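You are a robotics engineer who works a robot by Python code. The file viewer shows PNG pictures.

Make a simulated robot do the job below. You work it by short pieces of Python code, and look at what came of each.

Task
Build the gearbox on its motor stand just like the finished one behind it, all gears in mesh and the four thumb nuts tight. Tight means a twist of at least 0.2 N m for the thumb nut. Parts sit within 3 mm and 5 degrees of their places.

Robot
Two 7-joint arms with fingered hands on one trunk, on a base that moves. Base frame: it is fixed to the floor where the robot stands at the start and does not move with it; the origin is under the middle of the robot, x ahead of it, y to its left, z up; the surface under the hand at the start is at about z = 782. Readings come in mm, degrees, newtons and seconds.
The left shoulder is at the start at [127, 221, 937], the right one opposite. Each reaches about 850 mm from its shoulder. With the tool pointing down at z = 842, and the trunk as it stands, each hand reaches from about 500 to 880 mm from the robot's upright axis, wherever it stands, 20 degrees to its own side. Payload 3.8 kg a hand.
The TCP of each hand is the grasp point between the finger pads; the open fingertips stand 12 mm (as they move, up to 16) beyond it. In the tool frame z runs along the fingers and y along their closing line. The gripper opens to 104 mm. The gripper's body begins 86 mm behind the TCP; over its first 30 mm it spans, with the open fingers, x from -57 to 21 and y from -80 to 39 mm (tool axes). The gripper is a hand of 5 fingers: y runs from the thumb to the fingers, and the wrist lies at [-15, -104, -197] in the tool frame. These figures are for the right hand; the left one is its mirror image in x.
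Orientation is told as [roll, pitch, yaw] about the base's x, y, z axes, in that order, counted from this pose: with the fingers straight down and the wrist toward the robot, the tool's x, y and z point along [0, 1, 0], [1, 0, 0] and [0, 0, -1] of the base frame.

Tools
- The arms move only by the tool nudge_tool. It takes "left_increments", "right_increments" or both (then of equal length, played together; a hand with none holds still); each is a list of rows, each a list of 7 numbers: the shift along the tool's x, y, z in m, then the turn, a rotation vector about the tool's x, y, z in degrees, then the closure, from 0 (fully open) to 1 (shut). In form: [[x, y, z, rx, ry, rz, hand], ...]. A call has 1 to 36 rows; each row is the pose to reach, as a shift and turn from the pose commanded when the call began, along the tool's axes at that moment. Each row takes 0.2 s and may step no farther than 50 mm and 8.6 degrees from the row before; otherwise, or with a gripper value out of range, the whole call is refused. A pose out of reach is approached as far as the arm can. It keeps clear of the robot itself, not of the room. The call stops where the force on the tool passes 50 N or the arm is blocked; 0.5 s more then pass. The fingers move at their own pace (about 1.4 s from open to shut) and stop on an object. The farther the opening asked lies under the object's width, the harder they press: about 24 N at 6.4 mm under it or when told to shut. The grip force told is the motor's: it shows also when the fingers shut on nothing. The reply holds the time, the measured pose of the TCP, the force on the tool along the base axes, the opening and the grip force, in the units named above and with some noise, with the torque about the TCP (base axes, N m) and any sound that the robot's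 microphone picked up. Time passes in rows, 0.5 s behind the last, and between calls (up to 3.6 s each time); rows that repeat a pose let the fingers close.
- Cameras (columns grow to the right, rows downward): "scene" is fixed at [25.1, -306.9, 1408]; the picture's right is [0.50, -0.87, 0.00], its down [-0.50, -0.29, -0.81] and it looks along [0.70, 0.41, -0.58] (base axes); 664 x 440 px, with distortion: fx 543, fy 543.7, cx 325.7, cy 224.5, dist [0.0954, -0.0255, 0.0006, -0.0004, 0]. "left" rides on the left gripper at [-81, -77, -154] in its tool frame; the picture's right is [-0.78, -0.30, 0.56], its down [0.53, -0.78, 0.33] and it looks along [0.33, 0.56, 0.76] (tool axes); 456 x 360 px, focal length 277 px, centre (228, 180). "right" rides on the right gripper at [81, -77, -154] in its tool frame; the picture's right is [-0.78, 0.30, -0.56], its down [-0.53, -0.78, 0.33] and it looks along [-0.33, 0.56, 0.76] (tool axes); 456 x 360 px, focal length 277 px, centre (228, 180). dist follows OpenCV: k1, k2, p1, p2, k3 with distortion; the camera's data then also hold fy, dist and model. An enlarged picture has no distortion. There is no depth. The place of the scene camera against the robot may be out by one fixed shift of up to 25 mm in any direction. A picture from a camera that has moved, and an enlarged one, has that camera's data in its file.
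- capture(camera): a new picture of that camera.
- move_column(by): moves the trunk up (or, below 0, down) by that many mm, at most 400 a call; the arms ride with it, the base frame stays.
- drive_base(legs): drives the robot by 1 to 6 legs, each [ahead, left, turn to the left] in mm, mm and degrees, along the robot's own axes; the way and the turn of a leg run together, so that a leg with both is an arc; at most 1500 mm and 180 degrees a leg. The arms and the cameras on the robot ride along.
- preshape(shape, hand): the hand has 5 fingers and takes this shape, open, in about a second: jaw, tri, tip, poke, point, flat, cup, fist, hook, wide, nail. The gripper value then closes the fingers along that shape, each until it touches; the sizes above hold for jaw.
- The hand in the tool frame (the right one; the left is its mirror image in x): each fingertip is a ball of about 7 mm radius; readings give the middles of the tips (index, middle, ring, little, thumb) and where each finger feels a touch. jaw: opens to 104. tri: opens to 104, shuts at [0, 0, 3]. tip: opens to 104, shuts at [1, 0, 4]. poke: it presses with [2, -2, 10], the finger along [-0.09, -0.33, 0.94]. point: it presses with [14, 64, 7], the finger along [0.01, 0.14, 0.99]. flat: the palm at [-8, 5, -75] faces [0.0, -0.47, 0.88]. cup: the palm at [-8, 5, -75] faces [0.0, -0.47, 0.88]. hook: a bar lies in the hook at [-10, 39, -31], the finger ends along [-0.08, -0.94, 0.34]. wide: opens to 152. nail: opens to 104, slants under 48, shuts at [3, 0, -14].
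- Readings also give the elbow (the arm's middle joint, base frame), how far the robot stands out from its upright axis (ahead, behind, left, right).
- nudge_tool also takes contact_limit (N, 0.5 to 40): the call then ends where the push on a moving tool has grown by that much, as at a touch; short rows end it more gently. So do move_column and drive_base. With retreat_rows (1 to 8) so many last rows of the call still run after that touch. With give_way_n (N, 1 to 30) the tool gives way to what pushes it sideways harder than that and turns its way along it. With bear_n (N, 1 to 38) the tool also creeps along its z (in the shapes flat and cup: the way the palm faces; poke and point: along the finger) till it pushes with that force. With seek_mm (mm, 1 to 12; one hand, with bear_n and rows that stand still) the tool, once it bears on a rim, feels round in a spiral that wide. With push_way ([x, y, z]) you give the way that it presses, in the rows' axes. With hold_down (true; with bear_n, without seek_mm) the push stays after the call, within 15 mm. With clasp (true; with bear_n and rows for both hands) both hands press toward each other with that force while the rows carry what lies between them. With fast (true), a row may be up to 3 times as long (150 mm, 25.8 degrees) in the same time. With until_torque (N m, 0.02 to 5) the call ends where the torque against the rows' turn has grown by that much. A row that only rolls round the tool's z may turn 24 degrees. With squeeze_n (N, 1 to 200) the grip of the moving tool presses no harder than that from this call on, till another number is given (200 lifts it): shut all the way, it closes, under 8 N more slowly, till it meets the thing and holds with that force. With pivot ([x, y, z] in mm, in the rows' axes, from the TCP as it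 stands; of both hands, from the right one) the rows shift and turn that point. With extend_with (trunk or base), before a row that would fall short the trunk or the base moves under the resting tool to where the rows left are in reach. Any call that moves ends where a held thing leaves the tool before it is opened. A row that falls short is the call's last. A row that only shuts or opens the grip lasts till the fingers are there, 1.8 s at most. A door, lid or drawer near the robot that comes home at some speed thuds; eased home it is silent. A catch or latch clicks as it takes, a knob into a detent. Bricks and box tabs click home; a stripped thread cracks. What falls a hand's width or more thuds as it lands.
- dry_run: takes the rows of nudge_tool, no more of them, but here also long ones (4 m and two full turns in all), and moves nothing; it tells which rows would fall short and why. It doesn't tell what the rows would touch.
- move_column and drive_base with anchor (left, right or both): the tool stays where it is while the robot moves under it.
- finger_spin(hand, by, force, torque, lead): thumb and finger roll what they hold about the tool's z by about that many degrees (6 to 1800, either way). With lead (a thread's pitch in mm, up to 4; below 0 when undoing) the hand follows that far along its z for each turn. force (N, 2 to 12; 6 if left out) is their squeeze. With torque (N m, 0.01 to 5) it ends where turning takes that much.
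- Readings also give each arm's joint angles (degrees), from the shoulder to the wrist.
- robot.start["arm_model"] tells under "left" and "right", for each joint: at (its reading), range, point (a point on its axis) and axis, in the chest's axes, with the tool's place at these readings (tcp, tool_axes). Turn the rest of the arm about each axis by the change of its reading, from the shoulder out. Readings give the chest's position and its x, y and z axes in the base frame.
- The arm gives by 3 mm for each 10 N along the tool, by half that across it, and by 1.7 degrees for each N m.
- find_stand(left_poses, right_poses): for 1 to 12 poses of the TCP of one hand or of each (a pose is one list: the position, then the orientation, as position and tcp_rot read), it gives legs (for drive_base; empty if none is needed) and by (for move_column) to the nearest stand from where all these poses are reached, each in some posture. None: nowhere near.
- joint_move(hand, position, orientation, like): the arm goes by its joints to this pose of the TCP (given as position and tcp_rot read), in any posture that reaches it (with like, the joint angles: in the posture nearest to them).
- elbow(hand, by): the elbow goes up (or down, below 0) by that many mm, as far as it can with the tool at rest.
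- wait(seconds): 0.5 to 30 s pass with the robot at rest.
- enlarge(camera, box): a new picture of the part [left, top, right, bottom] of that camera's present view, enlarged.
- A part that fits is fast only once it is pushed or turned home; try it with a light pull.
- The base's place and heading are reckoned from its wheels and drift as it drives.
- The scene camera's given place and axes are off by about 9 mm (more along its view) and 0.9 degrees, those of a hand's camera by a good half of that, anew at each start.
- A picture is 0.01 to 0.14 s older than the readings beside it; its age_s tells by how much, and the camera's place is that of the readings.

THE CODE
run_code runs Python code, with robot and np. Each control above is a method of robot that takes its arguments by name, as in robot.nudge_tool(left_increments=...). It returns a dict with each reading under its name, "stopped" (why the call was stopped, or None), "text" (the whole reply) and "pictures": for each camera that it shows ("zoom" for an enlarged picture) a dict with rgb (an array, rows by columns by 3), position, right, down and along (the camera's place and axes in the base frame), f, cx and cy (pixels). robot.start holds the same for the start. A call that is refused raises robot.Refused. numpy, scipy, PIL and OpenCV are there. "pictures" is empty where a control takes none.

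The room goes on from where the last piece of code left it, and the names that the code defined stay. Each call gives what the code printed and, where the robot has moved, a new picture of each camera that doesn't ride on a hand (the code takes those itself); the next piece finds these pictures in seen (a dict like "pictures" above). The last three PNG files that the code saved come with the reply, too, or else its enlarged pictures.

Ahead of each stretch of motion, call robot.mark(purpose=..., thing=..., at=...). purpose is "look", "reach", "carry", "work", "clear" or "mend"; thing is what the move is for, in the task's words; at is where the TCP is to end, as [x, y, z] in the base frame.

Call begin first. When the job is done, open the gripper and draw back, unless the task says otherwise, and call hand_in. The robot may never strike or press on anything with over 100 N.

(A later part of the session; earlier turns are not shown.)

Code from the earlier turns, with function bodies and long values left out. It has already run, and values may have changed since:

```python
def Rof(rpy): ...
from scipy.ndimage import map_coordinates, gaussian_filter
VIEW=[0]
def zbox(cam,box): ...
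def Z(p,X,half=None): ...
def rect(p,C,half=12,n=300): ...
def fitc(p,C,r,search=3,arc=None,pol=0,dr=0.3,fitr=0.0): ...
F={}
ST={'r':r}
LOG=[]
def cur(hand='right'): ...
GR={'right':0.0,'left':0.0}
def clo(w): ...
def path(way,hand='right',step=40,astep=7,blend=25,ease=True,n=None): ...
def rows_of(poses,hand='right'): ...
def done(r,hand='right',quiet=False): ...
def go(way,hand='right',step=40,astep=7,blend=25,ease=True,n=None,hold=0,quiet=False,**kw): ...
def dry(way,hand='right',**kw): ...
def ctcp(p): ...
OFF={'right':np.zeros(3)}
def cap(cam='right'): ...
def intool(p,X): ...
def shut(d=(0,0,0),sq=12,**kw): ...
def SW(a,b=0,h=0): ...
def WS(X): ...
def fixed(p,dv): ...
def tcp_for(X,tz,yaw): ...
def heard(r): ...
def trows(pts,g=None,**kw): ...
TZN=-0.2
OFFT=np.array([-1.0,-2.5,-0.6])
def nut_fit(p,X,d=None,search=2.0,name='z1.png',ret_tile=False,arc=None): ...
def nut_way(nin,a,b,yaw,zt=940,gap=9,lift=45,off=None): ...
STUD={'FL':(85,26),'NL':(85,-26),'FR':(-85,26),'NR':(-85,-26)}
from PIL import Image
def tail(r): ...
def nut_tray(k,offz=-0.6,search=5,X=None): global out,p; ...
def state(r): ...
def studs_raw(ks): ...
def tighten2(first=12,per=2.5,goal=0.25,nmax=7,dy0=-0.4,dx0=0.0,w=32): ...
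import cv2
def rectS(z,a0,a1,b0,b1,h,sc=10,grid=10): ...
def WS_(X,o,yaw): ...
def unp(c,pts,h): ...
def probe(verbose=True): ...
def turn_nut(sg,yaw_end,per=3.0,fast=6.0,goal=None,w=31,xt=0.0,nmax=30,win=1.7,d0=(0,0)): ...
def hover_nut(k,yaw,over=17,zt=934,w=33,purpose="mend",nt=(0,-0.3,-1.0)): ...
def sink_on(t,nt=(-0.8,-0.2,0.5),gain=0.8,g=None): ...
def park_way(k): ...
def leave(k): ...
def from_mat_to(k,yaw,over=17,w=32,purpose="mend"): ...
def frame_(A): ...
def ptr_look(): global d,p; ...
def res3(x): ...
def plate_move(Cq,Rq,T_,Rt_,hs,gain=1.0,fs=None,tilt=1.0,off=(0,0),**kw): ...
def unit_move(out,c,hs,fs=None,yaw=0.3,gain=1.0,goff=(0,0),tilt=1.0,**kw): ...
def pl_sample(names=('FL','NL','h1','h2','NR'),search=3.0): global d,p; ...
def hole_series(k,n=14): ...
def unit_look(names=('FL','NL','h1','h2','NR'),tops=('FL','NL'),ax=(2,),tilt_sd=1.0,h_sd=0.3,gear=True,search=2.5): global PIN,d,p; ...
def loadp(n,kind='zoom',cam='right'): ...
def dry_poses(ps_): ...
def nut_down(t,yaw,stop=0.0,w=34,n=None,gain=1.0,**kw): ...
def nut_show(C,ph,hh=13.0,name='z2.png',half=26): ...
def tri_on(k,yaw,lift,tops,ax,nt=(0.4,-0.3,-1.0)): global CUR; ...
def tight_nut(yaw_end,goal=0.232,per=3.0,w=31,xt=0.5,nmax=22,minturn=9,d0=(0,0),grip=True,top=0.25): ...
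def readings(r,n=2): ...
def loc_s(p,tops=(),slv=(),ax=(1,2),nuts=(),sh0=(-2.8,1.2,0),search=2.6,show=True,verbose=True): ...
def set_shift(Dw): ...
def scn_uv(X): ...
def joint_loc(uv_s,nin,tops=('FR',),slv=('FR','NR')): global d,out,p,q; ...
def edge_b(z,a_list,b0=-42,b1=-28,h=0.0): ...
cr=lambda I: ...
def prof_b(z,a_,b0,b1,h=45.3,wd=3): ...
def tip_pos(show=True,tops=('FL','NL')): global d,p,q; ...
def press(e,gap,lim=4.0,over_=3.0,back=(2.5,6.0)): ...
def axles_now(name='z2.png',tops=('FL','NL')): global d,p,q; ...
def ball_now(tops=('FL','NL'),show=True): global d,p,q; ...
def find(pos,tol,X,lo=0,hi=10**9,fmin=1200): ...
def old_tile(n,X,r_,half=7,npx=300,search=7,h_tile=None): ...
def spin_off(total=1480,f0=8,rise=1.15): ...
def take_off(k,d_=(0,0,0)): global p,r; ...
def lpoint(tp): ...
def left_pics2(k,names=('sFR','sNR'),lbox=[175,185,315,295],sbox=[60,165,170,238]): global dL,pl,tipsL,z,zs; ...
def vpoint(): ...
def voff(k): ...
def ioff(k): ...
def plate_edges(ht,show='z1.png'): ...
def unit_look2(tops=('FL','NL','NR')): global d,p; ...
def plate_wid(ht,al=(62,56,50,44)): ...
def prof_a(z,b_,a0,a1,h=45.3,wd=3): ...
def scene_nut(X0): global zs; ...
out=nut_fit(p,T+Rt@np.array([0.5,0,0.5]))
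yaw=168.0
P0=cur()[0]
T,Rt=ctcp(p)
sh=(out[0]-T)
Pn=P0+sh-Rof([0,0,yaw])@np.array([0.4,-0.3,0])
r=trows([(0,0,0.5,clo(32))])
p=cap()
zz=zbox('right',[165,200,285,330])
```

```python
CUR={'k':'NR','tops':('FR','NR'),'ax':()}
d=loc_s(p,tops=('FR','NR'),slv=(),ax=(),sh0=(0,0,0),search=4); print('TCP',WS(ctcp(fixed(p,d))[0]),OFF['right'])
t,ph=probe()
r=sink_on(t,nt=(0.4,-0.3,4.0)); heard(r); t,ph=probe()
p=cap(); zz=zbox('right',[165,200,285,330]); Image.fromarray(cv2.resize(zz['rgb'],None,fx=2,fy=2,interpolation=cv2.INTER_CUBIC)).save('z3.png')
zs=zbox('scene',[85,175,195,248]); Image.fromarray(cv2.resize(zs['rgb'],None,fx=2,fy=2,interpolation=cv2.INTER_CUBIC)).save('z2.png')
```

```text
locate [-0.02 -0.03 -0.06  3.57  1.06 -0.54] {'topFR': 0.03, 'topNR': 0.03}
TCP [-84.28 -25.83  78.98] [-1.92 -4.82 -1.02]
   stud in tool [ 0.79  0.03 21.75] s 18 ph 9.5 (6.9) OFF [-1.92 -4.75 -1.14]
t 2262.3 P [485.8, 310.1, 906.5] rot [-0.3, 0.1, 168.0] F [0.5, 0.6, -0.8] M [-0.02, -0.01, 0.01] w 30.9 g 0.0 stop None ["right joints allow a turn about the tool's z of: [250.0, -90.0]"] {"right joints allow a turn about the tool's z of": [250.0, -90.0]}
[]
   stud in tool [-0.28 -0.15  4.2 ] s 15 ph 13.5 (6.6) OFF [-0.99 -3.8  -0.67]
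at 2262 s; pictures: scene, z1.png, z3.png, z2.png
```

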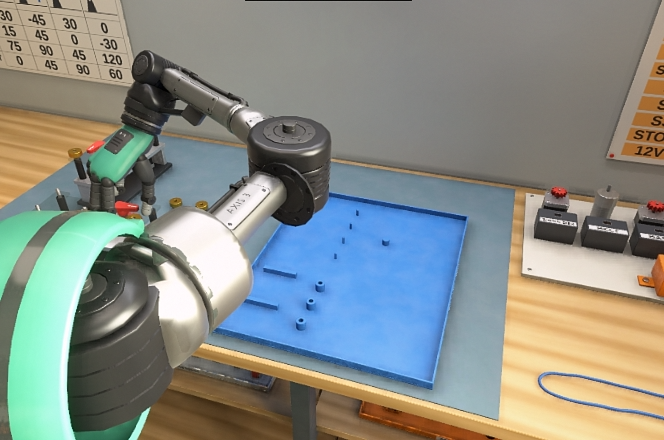

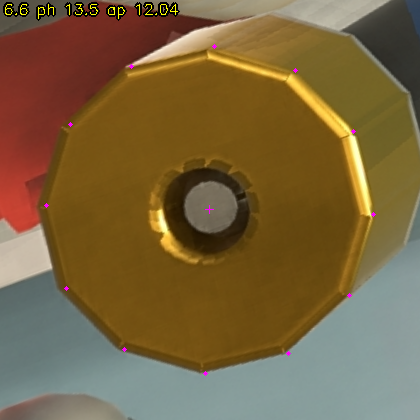

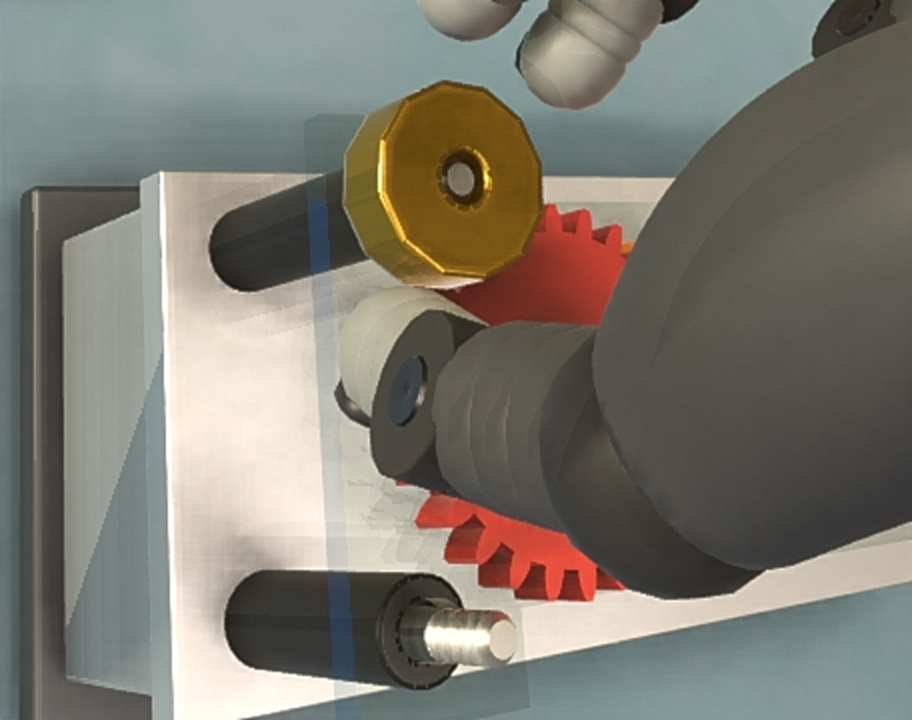

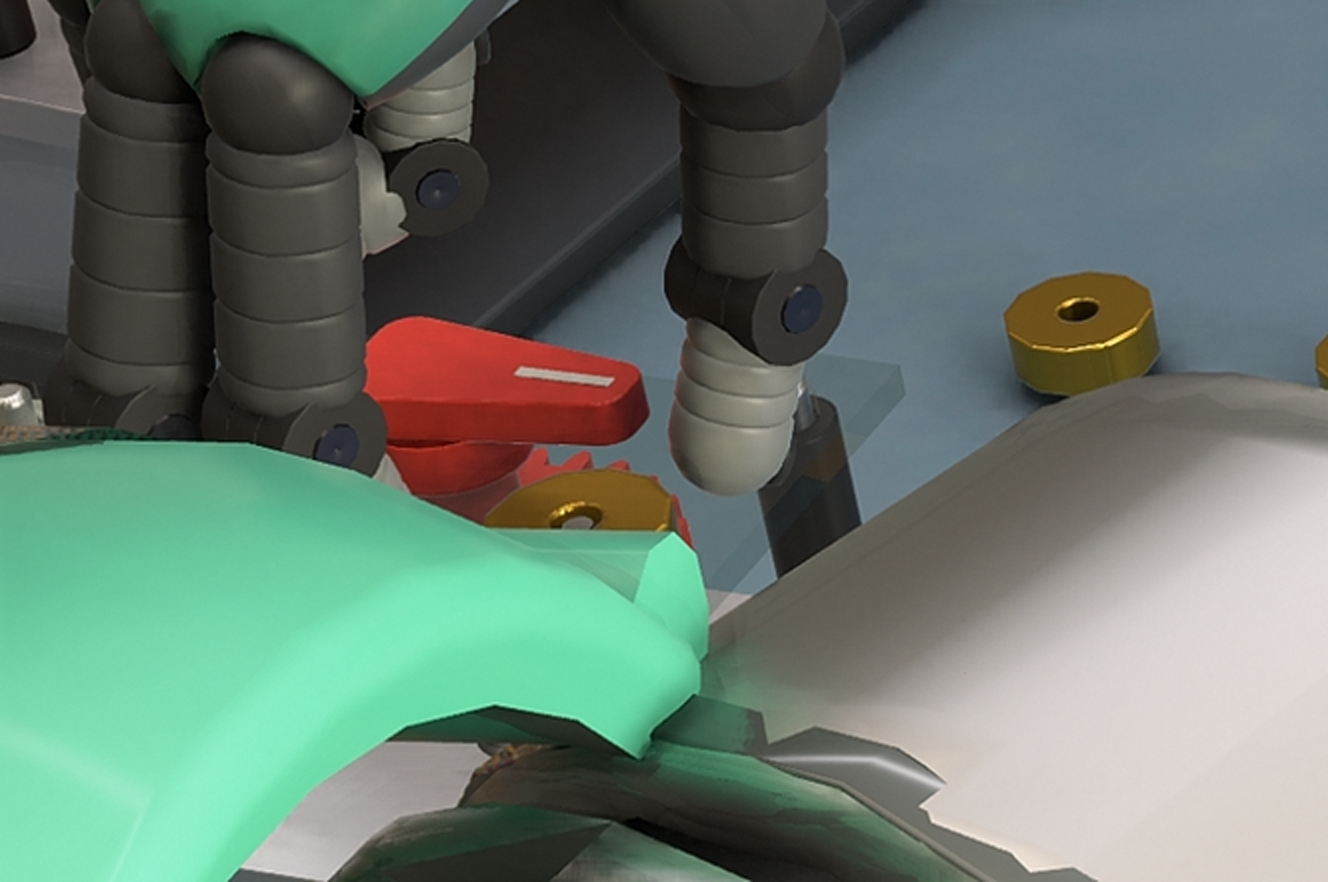

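```python
def nut_phase(zf,C,show=None):
    """angle (mod 30) of the flats' normals from edge directions round the nut's top at C"""
    n=420; H=16.0; im=rect(zf,C,H,n).astype(float); res_=2*H/n
    G=gaussian_filter(im,(2.0,2.0,0)); gy,gx=np.gradient(G,axis=(0,1))   # rows: -x, columns: -y
    Jxx=gaussian_filter((gy*gy).sum(-1),2.5); Jyy=gaussian_filter((gx*gx).sum(-1),2.5); Jxy=gaussian_filter((gy*gx).sum(-1),2.5)
    th=0.5*np.arctan2(2*Jxy,Jxx-Jyy); mag=np.sqrt((Jxx-Jyy)**2+4*Jxy**2); coh=mag/(Jxx+Jyy+1e-9)
    ii,jj=np.mgrid[:n,:n]; X=((n-1)/2-ii)*res_; Y=((n-1)/2-jj)*res_; rr=np.hypot(X,Y); an=np.arctan2(Y,X)
    gold=((im[...,0]-im[...,2])>45)&(im[...,1]>0.55*im[...,0])&(im[...,1]<0.95*im[...,0]); near=gaussian_filter(gold.astype(float),5)>0.2
    grey=(abs(im[...,0]-im[...,2])<30)&(im.sum(-1)>120)&(rr<11.3); ok=near&~(gaussian_filter(grey.astype(float),14)>0.03)
    dr=(th-an+np.pi/2)%np.pi-np.pi/2
    w=(rr>10.6)&(rr<13.3)&(abs(dr)<np.radians(19))&(coh>0.93)&ok&(mag>1.0)
    W=w*np.minimum(np.sqrt(mag),4.0); s=(W*np.exp(12j*th)).sum()/W.sum(); ph=np.degrees(np.angle(s))/12%30
    for _ in range(3):
        e=(np.degrees(th)-ph+15)%30-15; ww=W/(1+(e/1.5)**2)**2; ph=(ph+(ww*e).sum()/ww.sum())%30
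    if show:
        o=np.clip(im,0,255).astype(np.uint8).copy(); o[w&(abs(e)<1.5)]=(255,0,255); Image.fromarray(o).save(show)
    return float(ph),float(abs(s))
def probe(verbose=True):
    global p,d
    p=cap(); d=loc_s(p,tops=CUR['tops'],slv=CUR.get('slv',()),ax=CUR['ax'],sh0=(0,0,0),search=4,show=False,verbose=False); q_=fixed(p,d)
    X=SW(*STUD[CUR['k']],57.35); z=fixed(Z(p,X),d); C,rr,s_=fitc(z,X,2.0,search=2,pol=-1); t=intool(q_,C)
    ph,ql=nut_phase(z,C+[0,0,1.0],show='z1.png')
    if verbose: print('   stud in tool',t,'s %.0f'%s_,'ph %.2f (%.2f)'%(ph,ql),'OFF',OFF['right'])
    return t,ph
for i in range(3): VIEW[0]+=1; t,ph=probe()
```

```text
stud in tool [-0.28 -0.15  4.2 ] s 15 ph 13.95 (0.76) OFF [-0.99 -3.8  -0.67]
   stud in tool [-0.28 -0.15  4.2 ] s 15 ph 13.98 (0.76) OFF [-0.99 -3.8  -0.67]
   stud in tool [-0.29 -0.14  4.23] s 15 ph 13.94 (0.76) OFF [-0.99 -3.78 -0.7 ]
at 2262 s; pictures: z1.png
```

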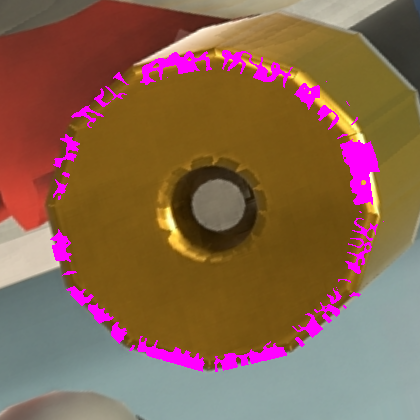

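```python
for i in range(3):
    r=done(robot.wait(seconds=2.0),quiet=True); heard(r); t,ph=probe()
zz=zbox('right',[195,205,255,262]); Image.fromarray(cv2.resize(zz['rgb'],None,fx=2,fy=2,interpolation=cv2.INTER_CUBIC)).save('z3.png')
```

```text
['right_mean force: [0.03, 0.13, 0.0]']
   stud in tool [-0.21 -0.18  4.56] s 15 ph 10.21 (0.75) OFF [-1.09 -3.86 -0.95]
['right_mean force: [-0.13, -0.07, -0.11]']
   stud in tool [-0.16 -0.24  4.45] s 15 ph 10.19 (0.75) OFF [-1.05 -3.96 -0.84]
['right_mean force: [-0.01, -0.12, -0.14]']
   stud in tool [-0.21 -0.18  4.57] s 15 ph 10.18 (0.75) OFF [-1.09 -3.9  -0.85]
at 2268 s; pictures: scene, z1.png, z3.png
```

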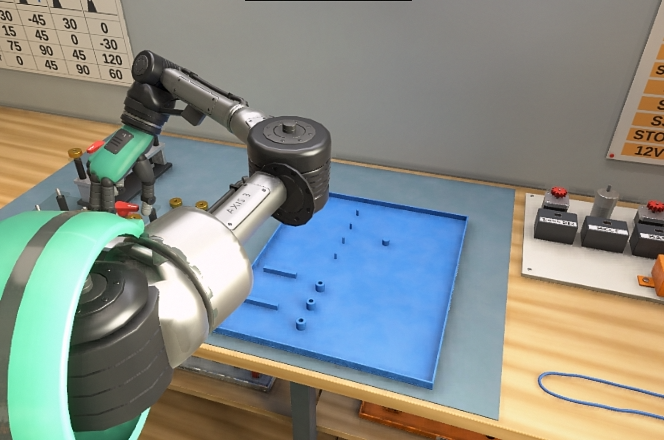

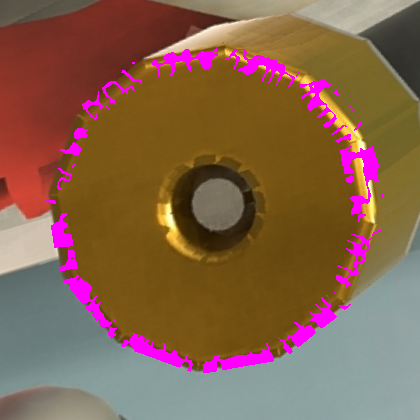

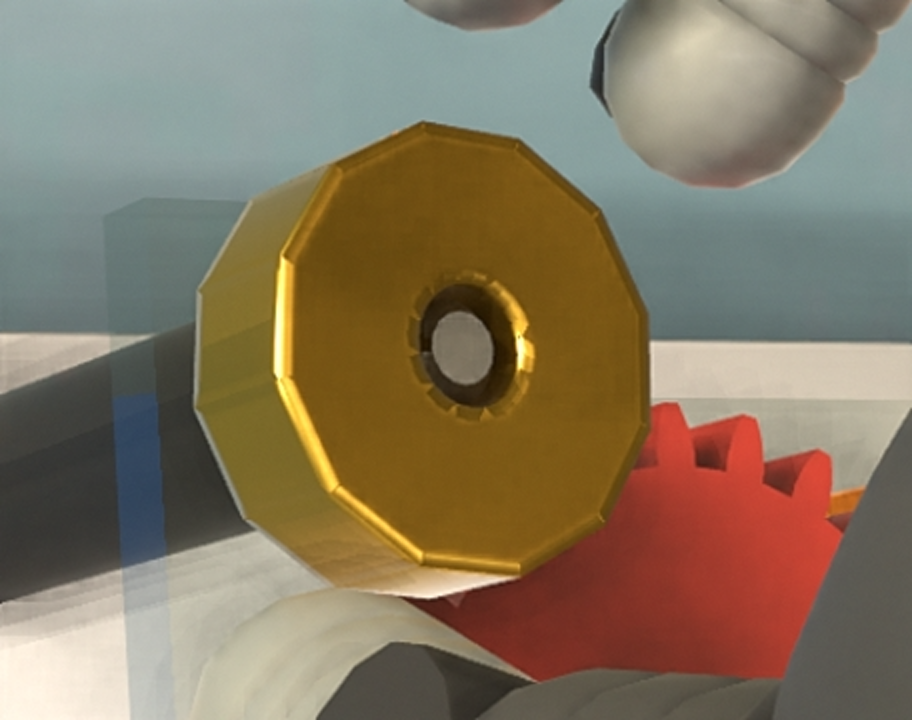

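```python
vals=[]
for i in range(8):
    r=done(robot.wait(seconds=0.5+0.13*(i%3)),quiet=True); t,ph=probe(False); vals.append(round(ph,2))
print(vals)
```

```text
[10.23, 10.19, 10.17, 10.24, 10.23, 10.2, 10.23, 10.21]
at 2273 s; pictures: scene, z1.png
```

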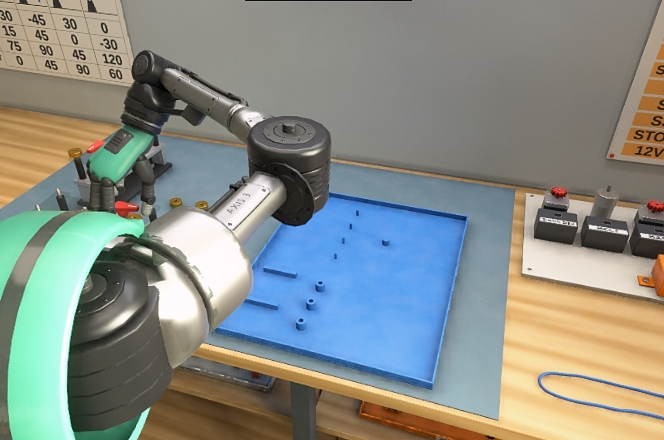

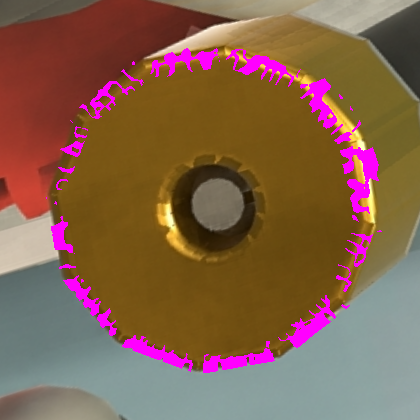

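```python
r=sink_on(t,nt=(0.4,-0.3,1.7),gain=0.7); heard(r); t,ph=probe()
```

```text
t 2274.5 P [484.0, 311.5, 902.8] rot [-0.4, 0.1, 167.9] F [-0.6, 0.2, 0.5] M [0.0, 0.02, -0.02] w 30.9 g 0.1 stop None ["right joints allow a turn about the tool's z of: [250.0, -90.0]"] {"right joints allow a turn about the tool's z of": [250.0, -90.0]}
[]
   stud in tool [ 0.36 -1.23  0.82] s 15 ph 14.10 (0.77) OFF [-1.98 -3.38 -0.99]
at 2275 s; pictures: scene, z1.png
```

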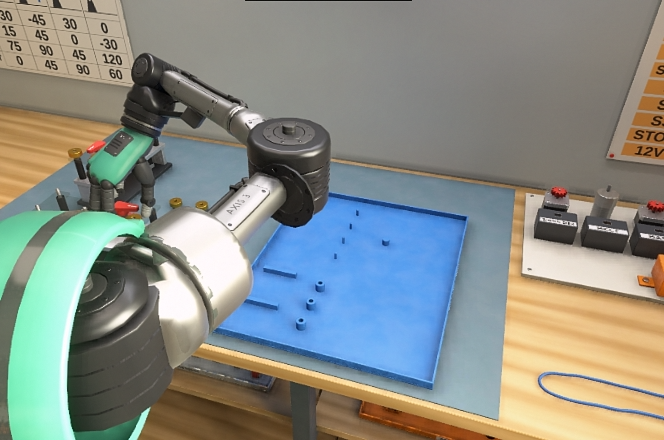

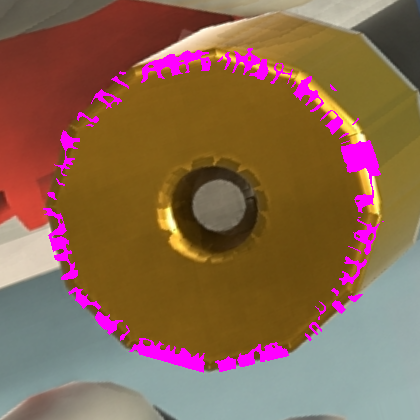

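```python
r=trows([(0,-0.3,-0.3),(0,-0.55,-0.6)]); heard(r); t,ph=probe()
```

```text
t 2275.1 P [486.0, 311.9, 902.4] rot [-0.4, 0.1, 167.9] F [0.7, 0.0, -0.2] M [0.01, -0.03, 0.02] w 30.9 g 0.0 stop None ["right joints allow a turn about the tool's z of: [250.0, -90.0]"] {"right joints allow a turn about the tool's z of": [250.0, -90.0]}
[]
   stud in tool [-0.11 -0.57  1.42] s 14 ph 13.95 (0.79) OFF [-0.46 -2.32 -1.99]
at 2275 s; pictures: scene, z1.png
```

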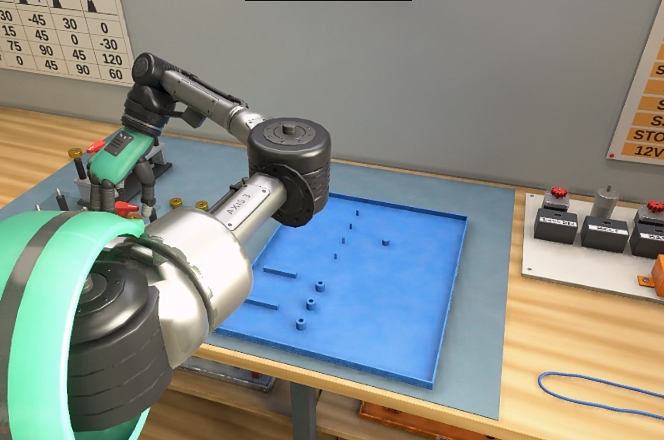

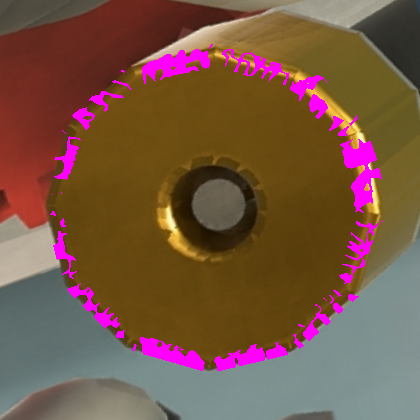

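```python
probe_full=probe
def probe_rel(verbose=True):
    global p
    p=cap(); T,Rt=ctcp(p); X=T+Rt@CUR['t']; z=Z(p,X); C,rr,s_=fitc(z,X,2.0,search=2.2,pol=-1); t=intool(p,C); CUR['t']=np.r_[t[:2],CUR['t'][2]]
    ph,ql=nut_phase(z,C+[0,0,1.0],show='z1.png')
    if verbose: print('   stud in tool',t,'s %.0f'%s_,'ph %.2f (%.2f)'%(ph,ql))
    return t,ph
CUR['t']=t.copy(); probe=probe_rel; print(probe())
robot.mark(purpose='work',thing='thumb nut',at=cur()[0].tolist())
n0=len(LOG)
hist=tight_nut(130,goal=0.25,minturn=12,top=0.29,d0=(-0.3,0))
print([x for l in LOG[n0:] for x in l['text'].split('\n') if 'heard' in x])
```

```text
stud in tool [-0.06 -0.57  1.42] s 15 ph 10.19 (0.76)
(array([-0.06, -0.57,  1.42]), 10.194265671831115)
   yaw 167.8 Mz -0.03 F_tool [ 0.3  -3.34  0.  ] g 23.8 tips [[9.8, 14.3, 4.5], [-8.2, 14.0, 3.0], [0.9, -16.0, 3.1]] touch [[5.4, 10.8, 3.4], [-5.3, 10.4, 2.7], None, None, [1.3, -10.6, 2.4]]
   stud in tool [0.57 0.59 1.41] s 14 ph 9.82 (0.69)
   yaw 163.2 Mz 0.07 F_tool [-0.02 -3.54  0.2 ] g 24.1 tips [[9.3, 13.7, 4.0], [-8.2, 14.0, 3.0], [-1.3, -16.3, 3.5]] touch [[5.8, 11.5, 3.7], [-4.6, 10.2, 3.7], None, None, [-0.1, -11.4, 3.4]]
   stud in tool [0.25 0.61 1.42] s 13 ph 9.60 (0.73)
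   Mz [0.07] -> (0.069, 0.2, -0.0)
   yaw 158.9 Mz 0.10 F_tool [ 1.69 -1.19  0.1 ] g 23.9 tips [[9.3, 13.7, 4.0], [-8.2, 14.0, 3.0], [-1.3, -16.3, 3.5]] touch [[7.4, 11.5, 3.7], [-4.8, 9.6, 3.1], None, None, [-0.6, -10.6, 2.7]]
   stud in tool [0.23 0.54 1.42] s 13 ph 9.40 (0.70)
   Mz [0.1] -> (0.099, 0.4, 1.7)
   yaw 154.6 Mz 0.09 F_tool [ 1.66 -0.46  0.31] g 24.1 tips [[8.4, 14.1, 3.6], [-8.2, 14.0, 3.0], [-1.5, -15.9, 3.5]] touch [[8.0, 10.1, 4.3], [-4.8, 10.4, 3.2], None, None, [-1.3, -11.3, 2.8]]
   stud in tool [0.57 0.54 1.42] s 13 ph 8.89 (0.67)
   Mz [0.09] -> (0.089, 0.9, 1.7)
   yaw 149.6 Mz 0.14 F_tool [ 0.98 -0.69  0.  ] g 24.2 tips [[8.4, 14.1, 3.6], [-8.2, 14.0, 3.0], [-1.5, -15.9, 3.5]] touch [[7.8, 10.3, 3.6], [-4.6, 8.7, 2.8], None, None, [-1.0, -10.5, 3.2]]
   stud in tool [1.36 0.39 1.42] s 13 ph 8.40 (0.69)
   Mz [0.14] -> (0.139, 1.4, 1.0)
   yaw 146.8 Mz 0.19 F_tool [-1.84 -2.26  0.3 ] g 24.1 tips [[8.4, 14.1, 3.6], [-8.2, 14.0, 3.0], [-1.5, -15.9, 3.5]] touch [[7.9, 9.9, 4.0], [-5.5, 9.1, 3.7], None, None, [-0.8, -10.9, 2.9]]
   stud in tool [1.49 0.57 1.42] s 13 ph 7.05 (0.71)
   Mz [0.19] -> (0.188, 2.8, -1.8)
   yaw 143.9 Mz 0.24 F_tool [-1.81 -1.64  1.11] g 24.4 tips [[8.4, 14.1, 3.6], [-8.2, 14.0, 3.0], [-0.2, -15.2, 3.7]] touch [[7.6, 9.5, 4.2], [-6.1, 9.1, 2.6], None, None, [0.2, -11.3, 3.0]]
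   stud in tool [2.38 0.36 1.42] s 13 ph 0.96 (0.67)
   Mz [0.24 0.22 0.21] -> (0.221, 8.9, -2.7)
   yaw 141.2 Mz 0.22 F_tool [-3.6  -2.24  0.72] g 23.9 tips [[8.4, 14.1, 3.6], [-7.4, 11.5, 2.5], [0.9, -16.4, 2.7]] touch [[8.6, 10.8, 4.1], [-5.4, 8.4, 2.6], None, None, [0.9, -11.6, 2.9]]
   stud in tool [2.67 0.36 1.42] s 13 ph 28.42 (0.70)
   Mz [0.22 0.25 0.25] -> (0.236, 11.4, -3.5)
   yaw 138.2 Mz 0.26 F_tool [-4.75 -2.46 -0.26] g 24.0 tips [[8.4, 14.1, 3.6], [-8.2, 12.8, 3.1], [0.9, -16.4, 2.7]] touch [[7.9, 9.5, 3.8], [-5.1, 9.5, 2.9], None, None, [2.0, -12.1, 3.3]]
   stud in tool [2.68 0.36 1.42] s 13 ph 26.12 (0.73)
   Mz [0.26 0.27 0.25] -> (0.257, 13.7, -4.9)
END 0.257 done 
t 2288.4 P [488.0, 313.6, 903.0] rot [-0.3, 0.2, 138.7] F [0.1, -0.3, -0.7] M [-0.01, 0.0, 0.0] w 32.6 g 0.0 stop None ["right joints allow a turn about the tool's z of: [220.0, -120.0]"] {'right_mean force': [0.64, 0.57, -0.08], "right joints allow a turn about the tool's z of": [220.0, -120.0]}
['right_mean force: [0.64, 0.57, -0.08]']
   stud in tool [2.52 0.08 1.42] s 13 ph 27.75 (0.73)
after opening turned 12.077265833371573
[(0.069, 0.2, -0.0), (0.099, 0.4, 1.7), (0.089, 0.9, 1.7), (0.139, 1.4, 1.0), (0.188, 2.8, -1.8), (0.221, 8.9, -2.7), (0.236, 11.4, -3.5), (0.257, 13.7, -4.9)] final ph 27.74709810208774
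[]
at 2288 s; pictures: scene, z1.png
```

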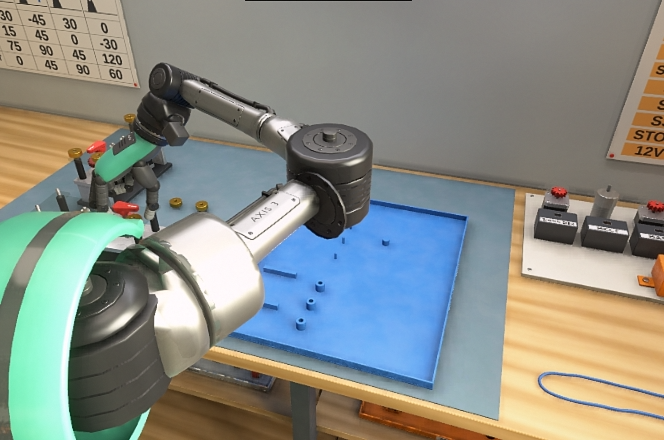

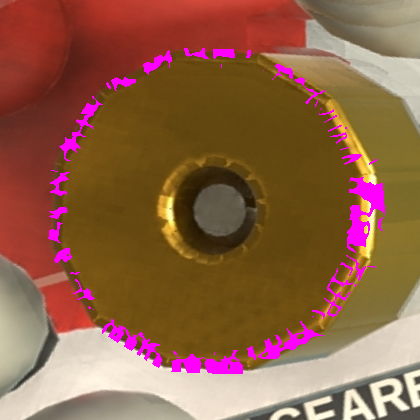

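```python
TIGHT={'NR':hist}; probe=probe_full; set_shift((0,0,0))
yaw=-28.0; Tn=tcp_for(F['nutA'],TZN,yaw)+OFFT; P0=cur()[0]
way=[(P0+[0,0,32],None,clo(33)),(P0+(Tn-P0)*[0.25,0.25,0]+[0,0,45],100,clo(45)),(P0+(Tn-P0)*[0.6,0.6,0]+[0,0,30],35,clo(65)),([Tn[0]-15,Tn[1]+5,880],-20,clo(85)),(Tn+[0,0,32],yaw,clo(92))]
dry(way,blend=15,astep=8); print(len(path(way,blend=15,astep=8)))
```

```text
every row is in reach
right fingertips at the last pose, as now bent (base frame): [[848.0, 172.0, 825.0], [840.0, 158.0, 826.0], [804.0, 158.0, 887.0], [799.0, 148.0, 893.0], [802.0, 188.0, 827.0]]
24
at 2288 s; pictures: scene
```

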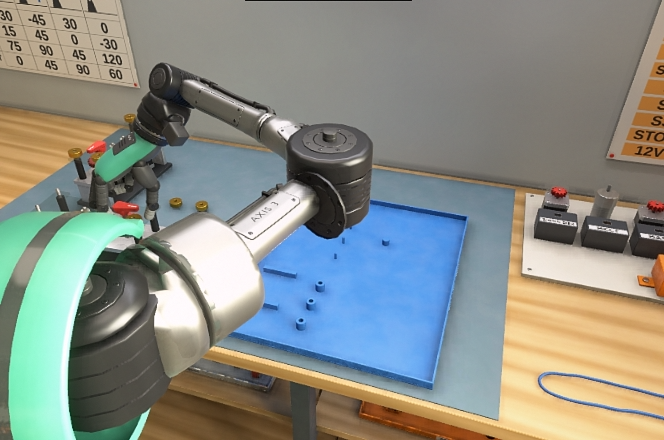

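```python
robot.mark(purpose='reach',thing='thumb nut',at=Tn.tolist())
r=go(way,blend=15,astep=8); heard(r); print('off aim',cur()[0]-Tn-[0,0,32])
r=robot.preshape(shape='tip',hand='right'); done(r); GR['right']=0.0
t=nut_tray('nutA')
zz=zbox('right',[130,170,300,330]); Image.fromarray(cv2.resize(zz['rgb'],None,fx=2,fy=2,interpolation=cv2.INTER_CUBIC)).save('z3.png')
zs=zbox('scene',[95,180,185,240]); Image.fromarray(cv2.resize(zs['rgb'],None,fx=2,fy=2,interpolation=cv2.INTER_CUBIC)).save('z2.png')
```

```text
t 2293.6 P [824.1, 175.7, 828.6] rot [-0.1, 0.2, -29.3] F [0.5, -0.3, 0.6] M [-0.02, -0.03, 0.01] w 91.3 g 0.1 stop None ["right joints allow a turn about the tool's z of: [10.0, -90.0]"] {"right joints allow a turn about the tool's z of": [10.0, -90.0]}
[]
off aim [-3.5  -7.49 -1.96]
t 2294.5 P [824.0, 176.0, 829.0] rot [-0.1, 0.2, -29.1] F [0.0, -0.2, 0.2] M [-0.01, 0.02, -0.01] w 98.3 g 0.0 stop None [] {}
raw OFF [-1.72 -2.56 -0.52] nut [829.57 184.82 799.28] ph 2.0 s 9.1 ap 12.12 in tool [ 7.4   0.46 30.23]
at 2295 s; pictures: scene, z1.png, z3.png, z2.png
```

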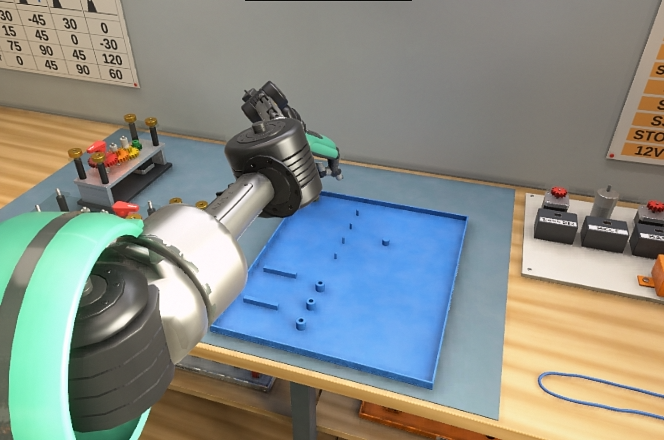

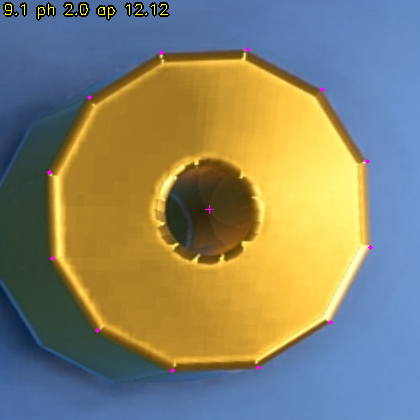

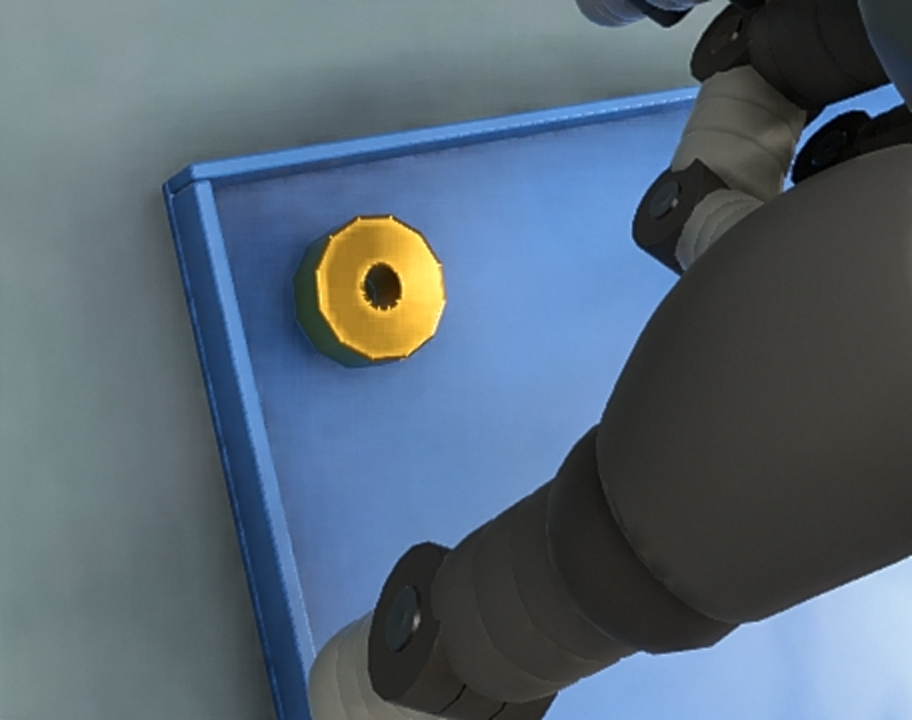

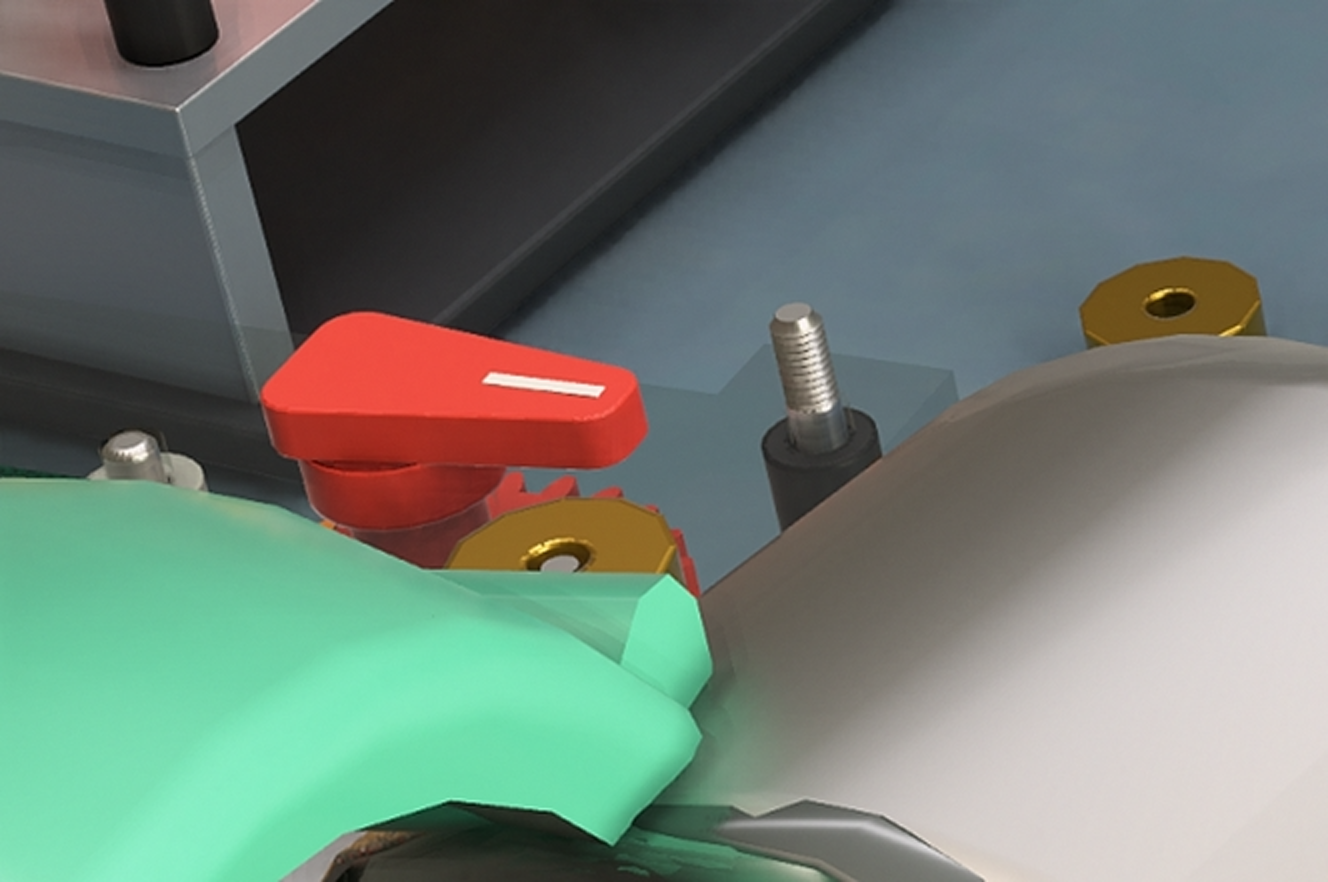

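```python
Cn=out[0]; zq=Z(p,Cn,half=55)
ims=[]
for zz_ in (Cn[2]-13,Cn[2]-3):
    C_=np.r_[Cn[:2],zz_]; im=np.ascontiguousarray(rect(zq,C_,50,600).astype(np.uint8)); s_=6
    for yw,col in ((-28,(255,0,255)),(-58,(0,255,0))):
        for dist,rad in ((21.5,7),(-22.5,7.6)):
            u=np.array([np.cos(np.radians(yw)),np.sin(np.radians(yw))])*dist; cv2.circle(im,(int(300-u[1]*s_),int(300-u[0]*s_)),int(rad*s_),col,1)
    cv2.circle(im,(300,300),int(12.3*s_),(255,255,255),1); ims.append(im)
Image.fromarray(np.hstack(ims)).save('z1.png')
```

```text
at 2295 s; pictures: z1.png
```

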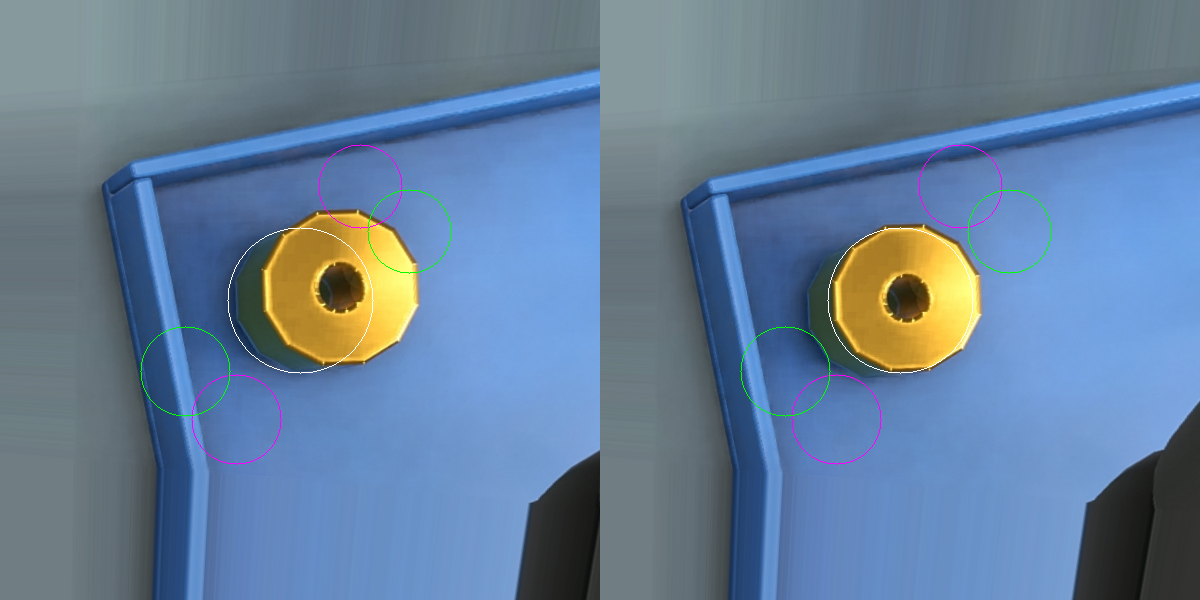

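```python
yaw=-33.0
r=nut_down(t,yaw,stop=14,w=29,n=7); heard(r); t=nut_tray('nutA'); state(r)
```

```text
t 2296.4 P [827.2, 182.9, 812.6] rot [0.1, 0.1, -33.1] F [0.0, 0.1, 0.4] M [-0.01, -0.02, -0.04] w 27.8 g 0.0 stop None ["right joints allow a turn about the tool's z of: [0.0, -90.0]"] {"right joints allow a turn about the tool's z of": [0.0, -90.0]}
[]
raw OFF [-0.23 -1.56 -1.17] nut [828.34 184.42 799.93] ph 3.0 s 7.6 ap 12.04 in tool [ 0.46  0.89 13.84]
   yaw -33.1 Mz -0.04 F_tool [ 0.08 -0.06 -0.4 ] g 0.0 tips [[1.3, 16.0, 3.9], [-8.6, -3.8, -47.0], [1.6, -19.4, 1.9]] touch None
at 2296 s; pictures: scene, z1.png
```

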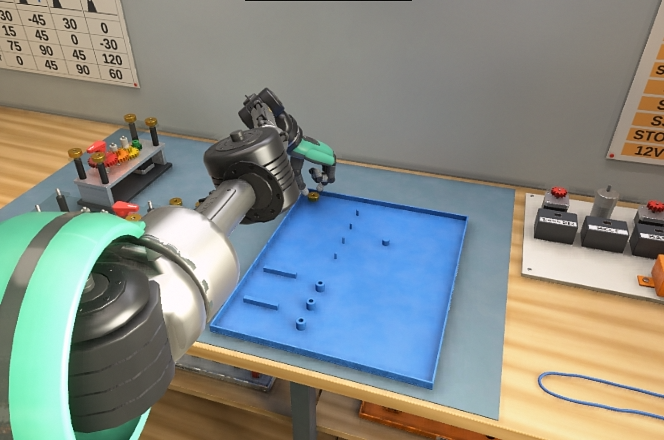

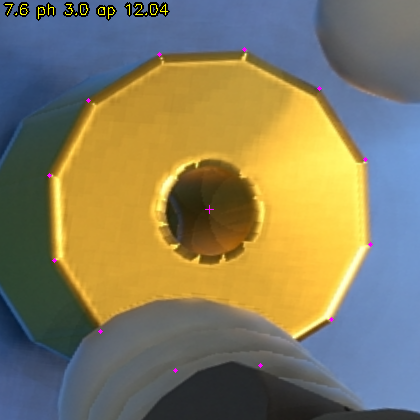

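```python
r=done(robot.wait(seconds=0.5)); state(r); t=nut_tray('nutA')
```

```text
t 2296.9 P [827.2, 182.8, 812.7] rot [0.1, 0.1, -33.1] F [0.0, 0.0, 0.3] M [0.01, 0.01, 0.01] w 28.8 g 0.0 stop None [] {'right_mean force': [0.19, 0.74, 0.04]}
   yaw -33.1 Mz 0.01 F_tool [ 0.  -0.  -0.3] g 0.0 tips [[-0.1, 21.0, 3.9], [-9.0, -3.1, -47.1], [0.8, -22.1, 2.9]] touch None
raw OFF [-0.23 -1.63 -1.09] nut [828.42 184.37 799.85] ph 2.0 s 8.8 ap 12.04 in tool [ 0.48  0.96 13.94]
at 2297 s; pictures: scene, z1.png
```

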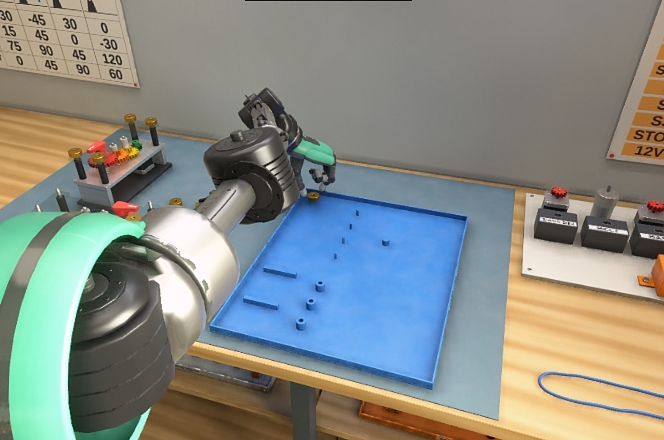

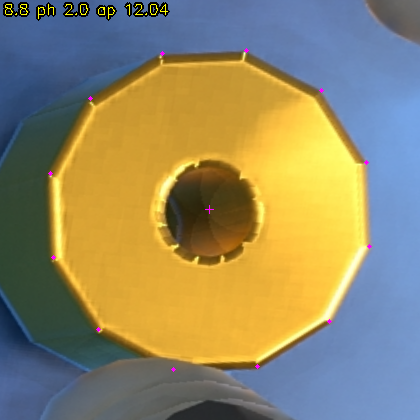

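```python
e=t-np.array([0.3,-0.2,-0.1])
r=trows([(e[0]*0.8,e[1]*0.9,e[2]*f) for f in (0.2,0.45,0.7,0.88,1.0)],contact_limit=2); heard(r); state(r)
if not r['stopped']:
    r=shut(sq=5); state(r)
p=cap(); T,Rt=ctcp(p); out=nut_fit(p,T+Rt@np.array([0.2,0,-0.5])); NIN=intool(p,out[0]); print('in tool',NIN,out[1:4])
```

```text
t 2298.2 P [827.8, 180.5, 798.8] rot [0.1, 0.1, -33.2] F [0.2, -0.6, 0.0] M [-0.02, 0.0, 0.0] w 28.8 g 0.1 stop None ["right joints allow a turn about the tool's z of: [0.0, -80.0]"] {"right joints allow a turn about the tool's z of": [0.0, -80.0]}
[]
   yaw -33.2 Mz 0.00 F_tool [-0.39  0.5  -0.  ] g 0.1 tips [[-0.1, 21.0, 3.9], [-9.0, -3.1, -47.1], [0.8, -22.1, 2.9]] touch None
t 2299.1 P [827.9, 180.8, 798.8] rot [0.1, 0.1, -33.1] F [0.0, -0.6, 0.3] M [0.0, -0.01, 0.02] w 21.8 g 4.7 stop None ["right joints allow a turn about the tool's z of: [0.0, -80.0]"] {'right_mean force': [0.02, 0.16, 0.01], 'right_touch': [[0.6, 10.9, 3.2], None, None, None, [-0.9, -10.8, 3.1]], "right joints allow a turn about the tool's z of": [0.0, -80.0]}
   yaw -33.1 Mz 0.02 F_tool [-0.5   0.33 -0.3 ] g 4.7 tips [[0.9, 17.2, 3.6], [-8.8, -3.5, -48.2], [0.9, -17.9, 3.1]] touch [[0.6, 10.9, 3.2], None, None, None, [-0.9, -10.8, 3.1]]
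in tool [ 0.89  1.32 -0.51] (np.float64(2.0), np.float32(7.5708094), 12.12)
at 2299 s; pictures: scene, z1.png
```

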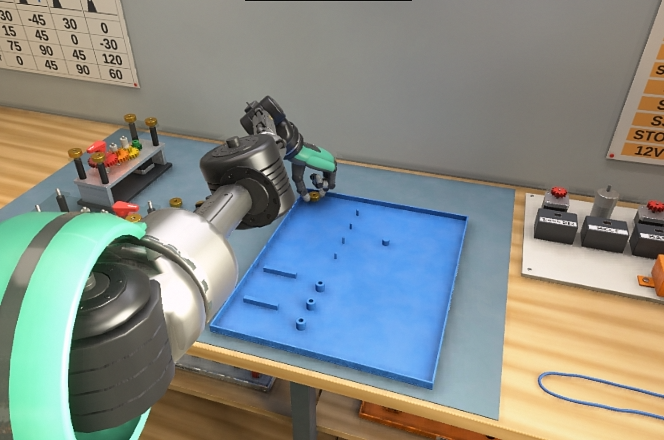

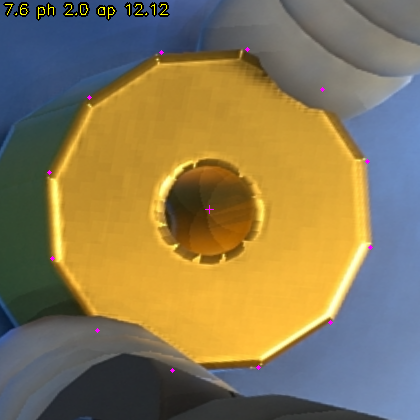

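```python
NIN=np.array([0.9,0.3,-0.6]); yaw=-100.0
Tn,way=nut_way(NIN,-85,26,yaw,zt=944,gap=15,lift=60)
print(Tn); dry(way)
print(robot.dry_run(right_increments=rows_of(path(way+[(Tn-[0,0,26],None),(Tn-[0,0,26],-65),(Tn-[0,0,26],-112)],step=80,astep=12)))['text'])
```

```text
[535.05 326.94 929.69]
right hand would fall short: row 8, 9, 10, 11, 12, 13 (row 8: the arm is stretched; short by 8.0 mm and 3.0 degrees; another posture of the arm reaches the last pose; with extend_with the robot looks for a place from which the rows are in reach)
right fingertips at the last pose, as now bent (base frame): [[533.0, 311.0, 926.0], [527.0, 333.0, 978.0], [512.0, 339.0, 987.0], [501.0, 342.0, 993.0], [538.0, 344.0, 926.0]]
right hand would fall short: row 5, 6, 7, 8 (row 5: the arm is stretched; short by 6.0 mm and 3.0 degrees; another posture of the arm reaches the last pose; with extend_with the robot looks for a place from which the rows are in reach)
right fingertips at the last pose, as now bent (base frame): [[530.0, 311.0, 900.0], [528.0, 335.0, 952.0], [514.0, 344.0, 961.0], [505.0, 349.0, 967.0], [541.0, 343.0, 900.0]]
at 2299 s; pictures: scene
```

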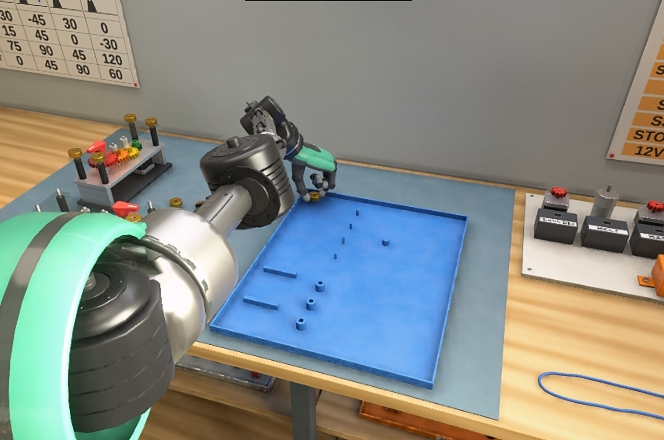

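```python
P0=cur()[0]
for yw in (-100,-90,-80):
    Tn,_=nut_way(NIN,-85,26,yw,zt=944,gap=15,lift=60)
    way=[(P0+[-3,0,55],None),((700,235,940),-38),((590,300,948),-62),([Tn[0],Tn[1],946],yw),(Tn,yw)]
    print(yw); dry(way)
print(robot.dry_run(right_increments=rows_of(path(way+[(Tn-[0,0,26],None),(Tn-[0,0,26],-65),(Tn-[0,0,26],-105)],step=70,astep=10)))['text'])
print(ST['r']['chest position'],ST['r']['robot x, y, heading'],ST['r']['right_elbow'])
```

```text
-100
every row is in reach
right fingertips at the last pose, as now bent (base frame): [[533.0, 311.0, 926.0], [527.0, 333.0, 978.0], [512.0, 339.0, 987.0], [501.0, 342.0, 993.0], [538.0, 344.0, 926.0]]
-90
every row is in reach
right fingertips at the last pose, as now bent (base frame): [[536.0, 311.0, 926.0], [526.0, 332.0, 978.0], [510.0, 335.0, 987.0], [499.0, 336.0, 993.0], [535.0, 345.0, 926.0]]
-80
every row is in reach
right fingertips at the last pose, as now bent (base frame): [[539.0, 311.0, 926.0], [525.0, 330.0, 978.0], [509.0, 330.0, 987.0], [498.0, 329.0, 993.0], [532.0, 344.0, 926.0]]
every row is in reach
right fingertips at the last pose, as now bent (base frame): [[532.0, 311.0, 900.0], [527.0, 334.0, 952.0], [513.0, 341.0, 961.0], [502.0, 345.0, 967.0], [539.0, 344.0, 900.0]]
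[39.9, 152.4, 1098.2] [16.9, 137.6, 27.9] [459.2, 49.8, 1060.5]
at 2299 s; pictures: scene
```

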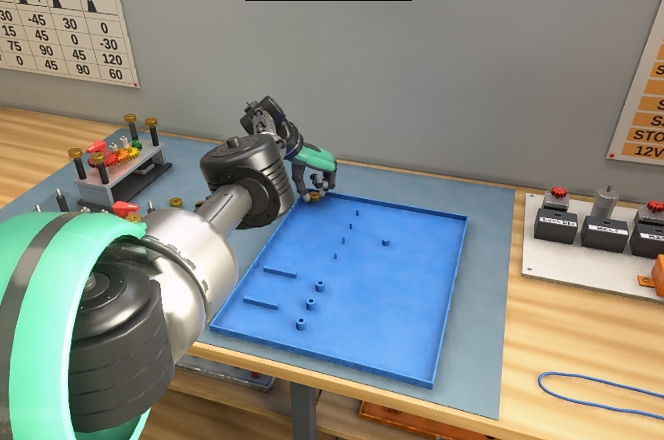

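```python
zs=zbox('scene',[85,175,195,248]); im=cv2.resize(zs['rgb'],None,fx=2,fy=2,interpolation=cv2.INTER_CUBIC)
aa=np.arange(-110,-25,0.1); bb=np.arange(45,-45,-0.1)
G=np.array([[scn_uv(SW(a_,b_,61.4)) for a_ in (-110,-25)] for b_ in (45,-45)],np.float32).reshape(-1,2)
Hm=cv2.getPerspectiveTransform(np.float32([[0,0],[850,0],[0,900],[850,900]]),G)
R_=cv2.warpPerspective(im,Hm,(850,900),flags=cv2.WARP_INVERSE_MAP|cv2.INTER_CUBIC)
for a_ in range(-110,-25,10): cv2.line(R_,((a_+110)*10,0),((a_+110)*10,900),(0,255,255),1); cv2.putText(R_,str(a_),((a_+110)*10+2,14),0,0.5,(255,255,0),1)
for b_ in range(-40,45,10): cv2.line(R_,(0,(45-b_)*10),(850,(45-b_)*10),(0,255,255),1); cv2.putText(R_,str(b_),(2,(45-b_)*10-2),0,0.5,(255,255,0),1)
Image.fromarray(R_).save('z1.png')
```

```text
at 2299 s; pictures: z1.png
```

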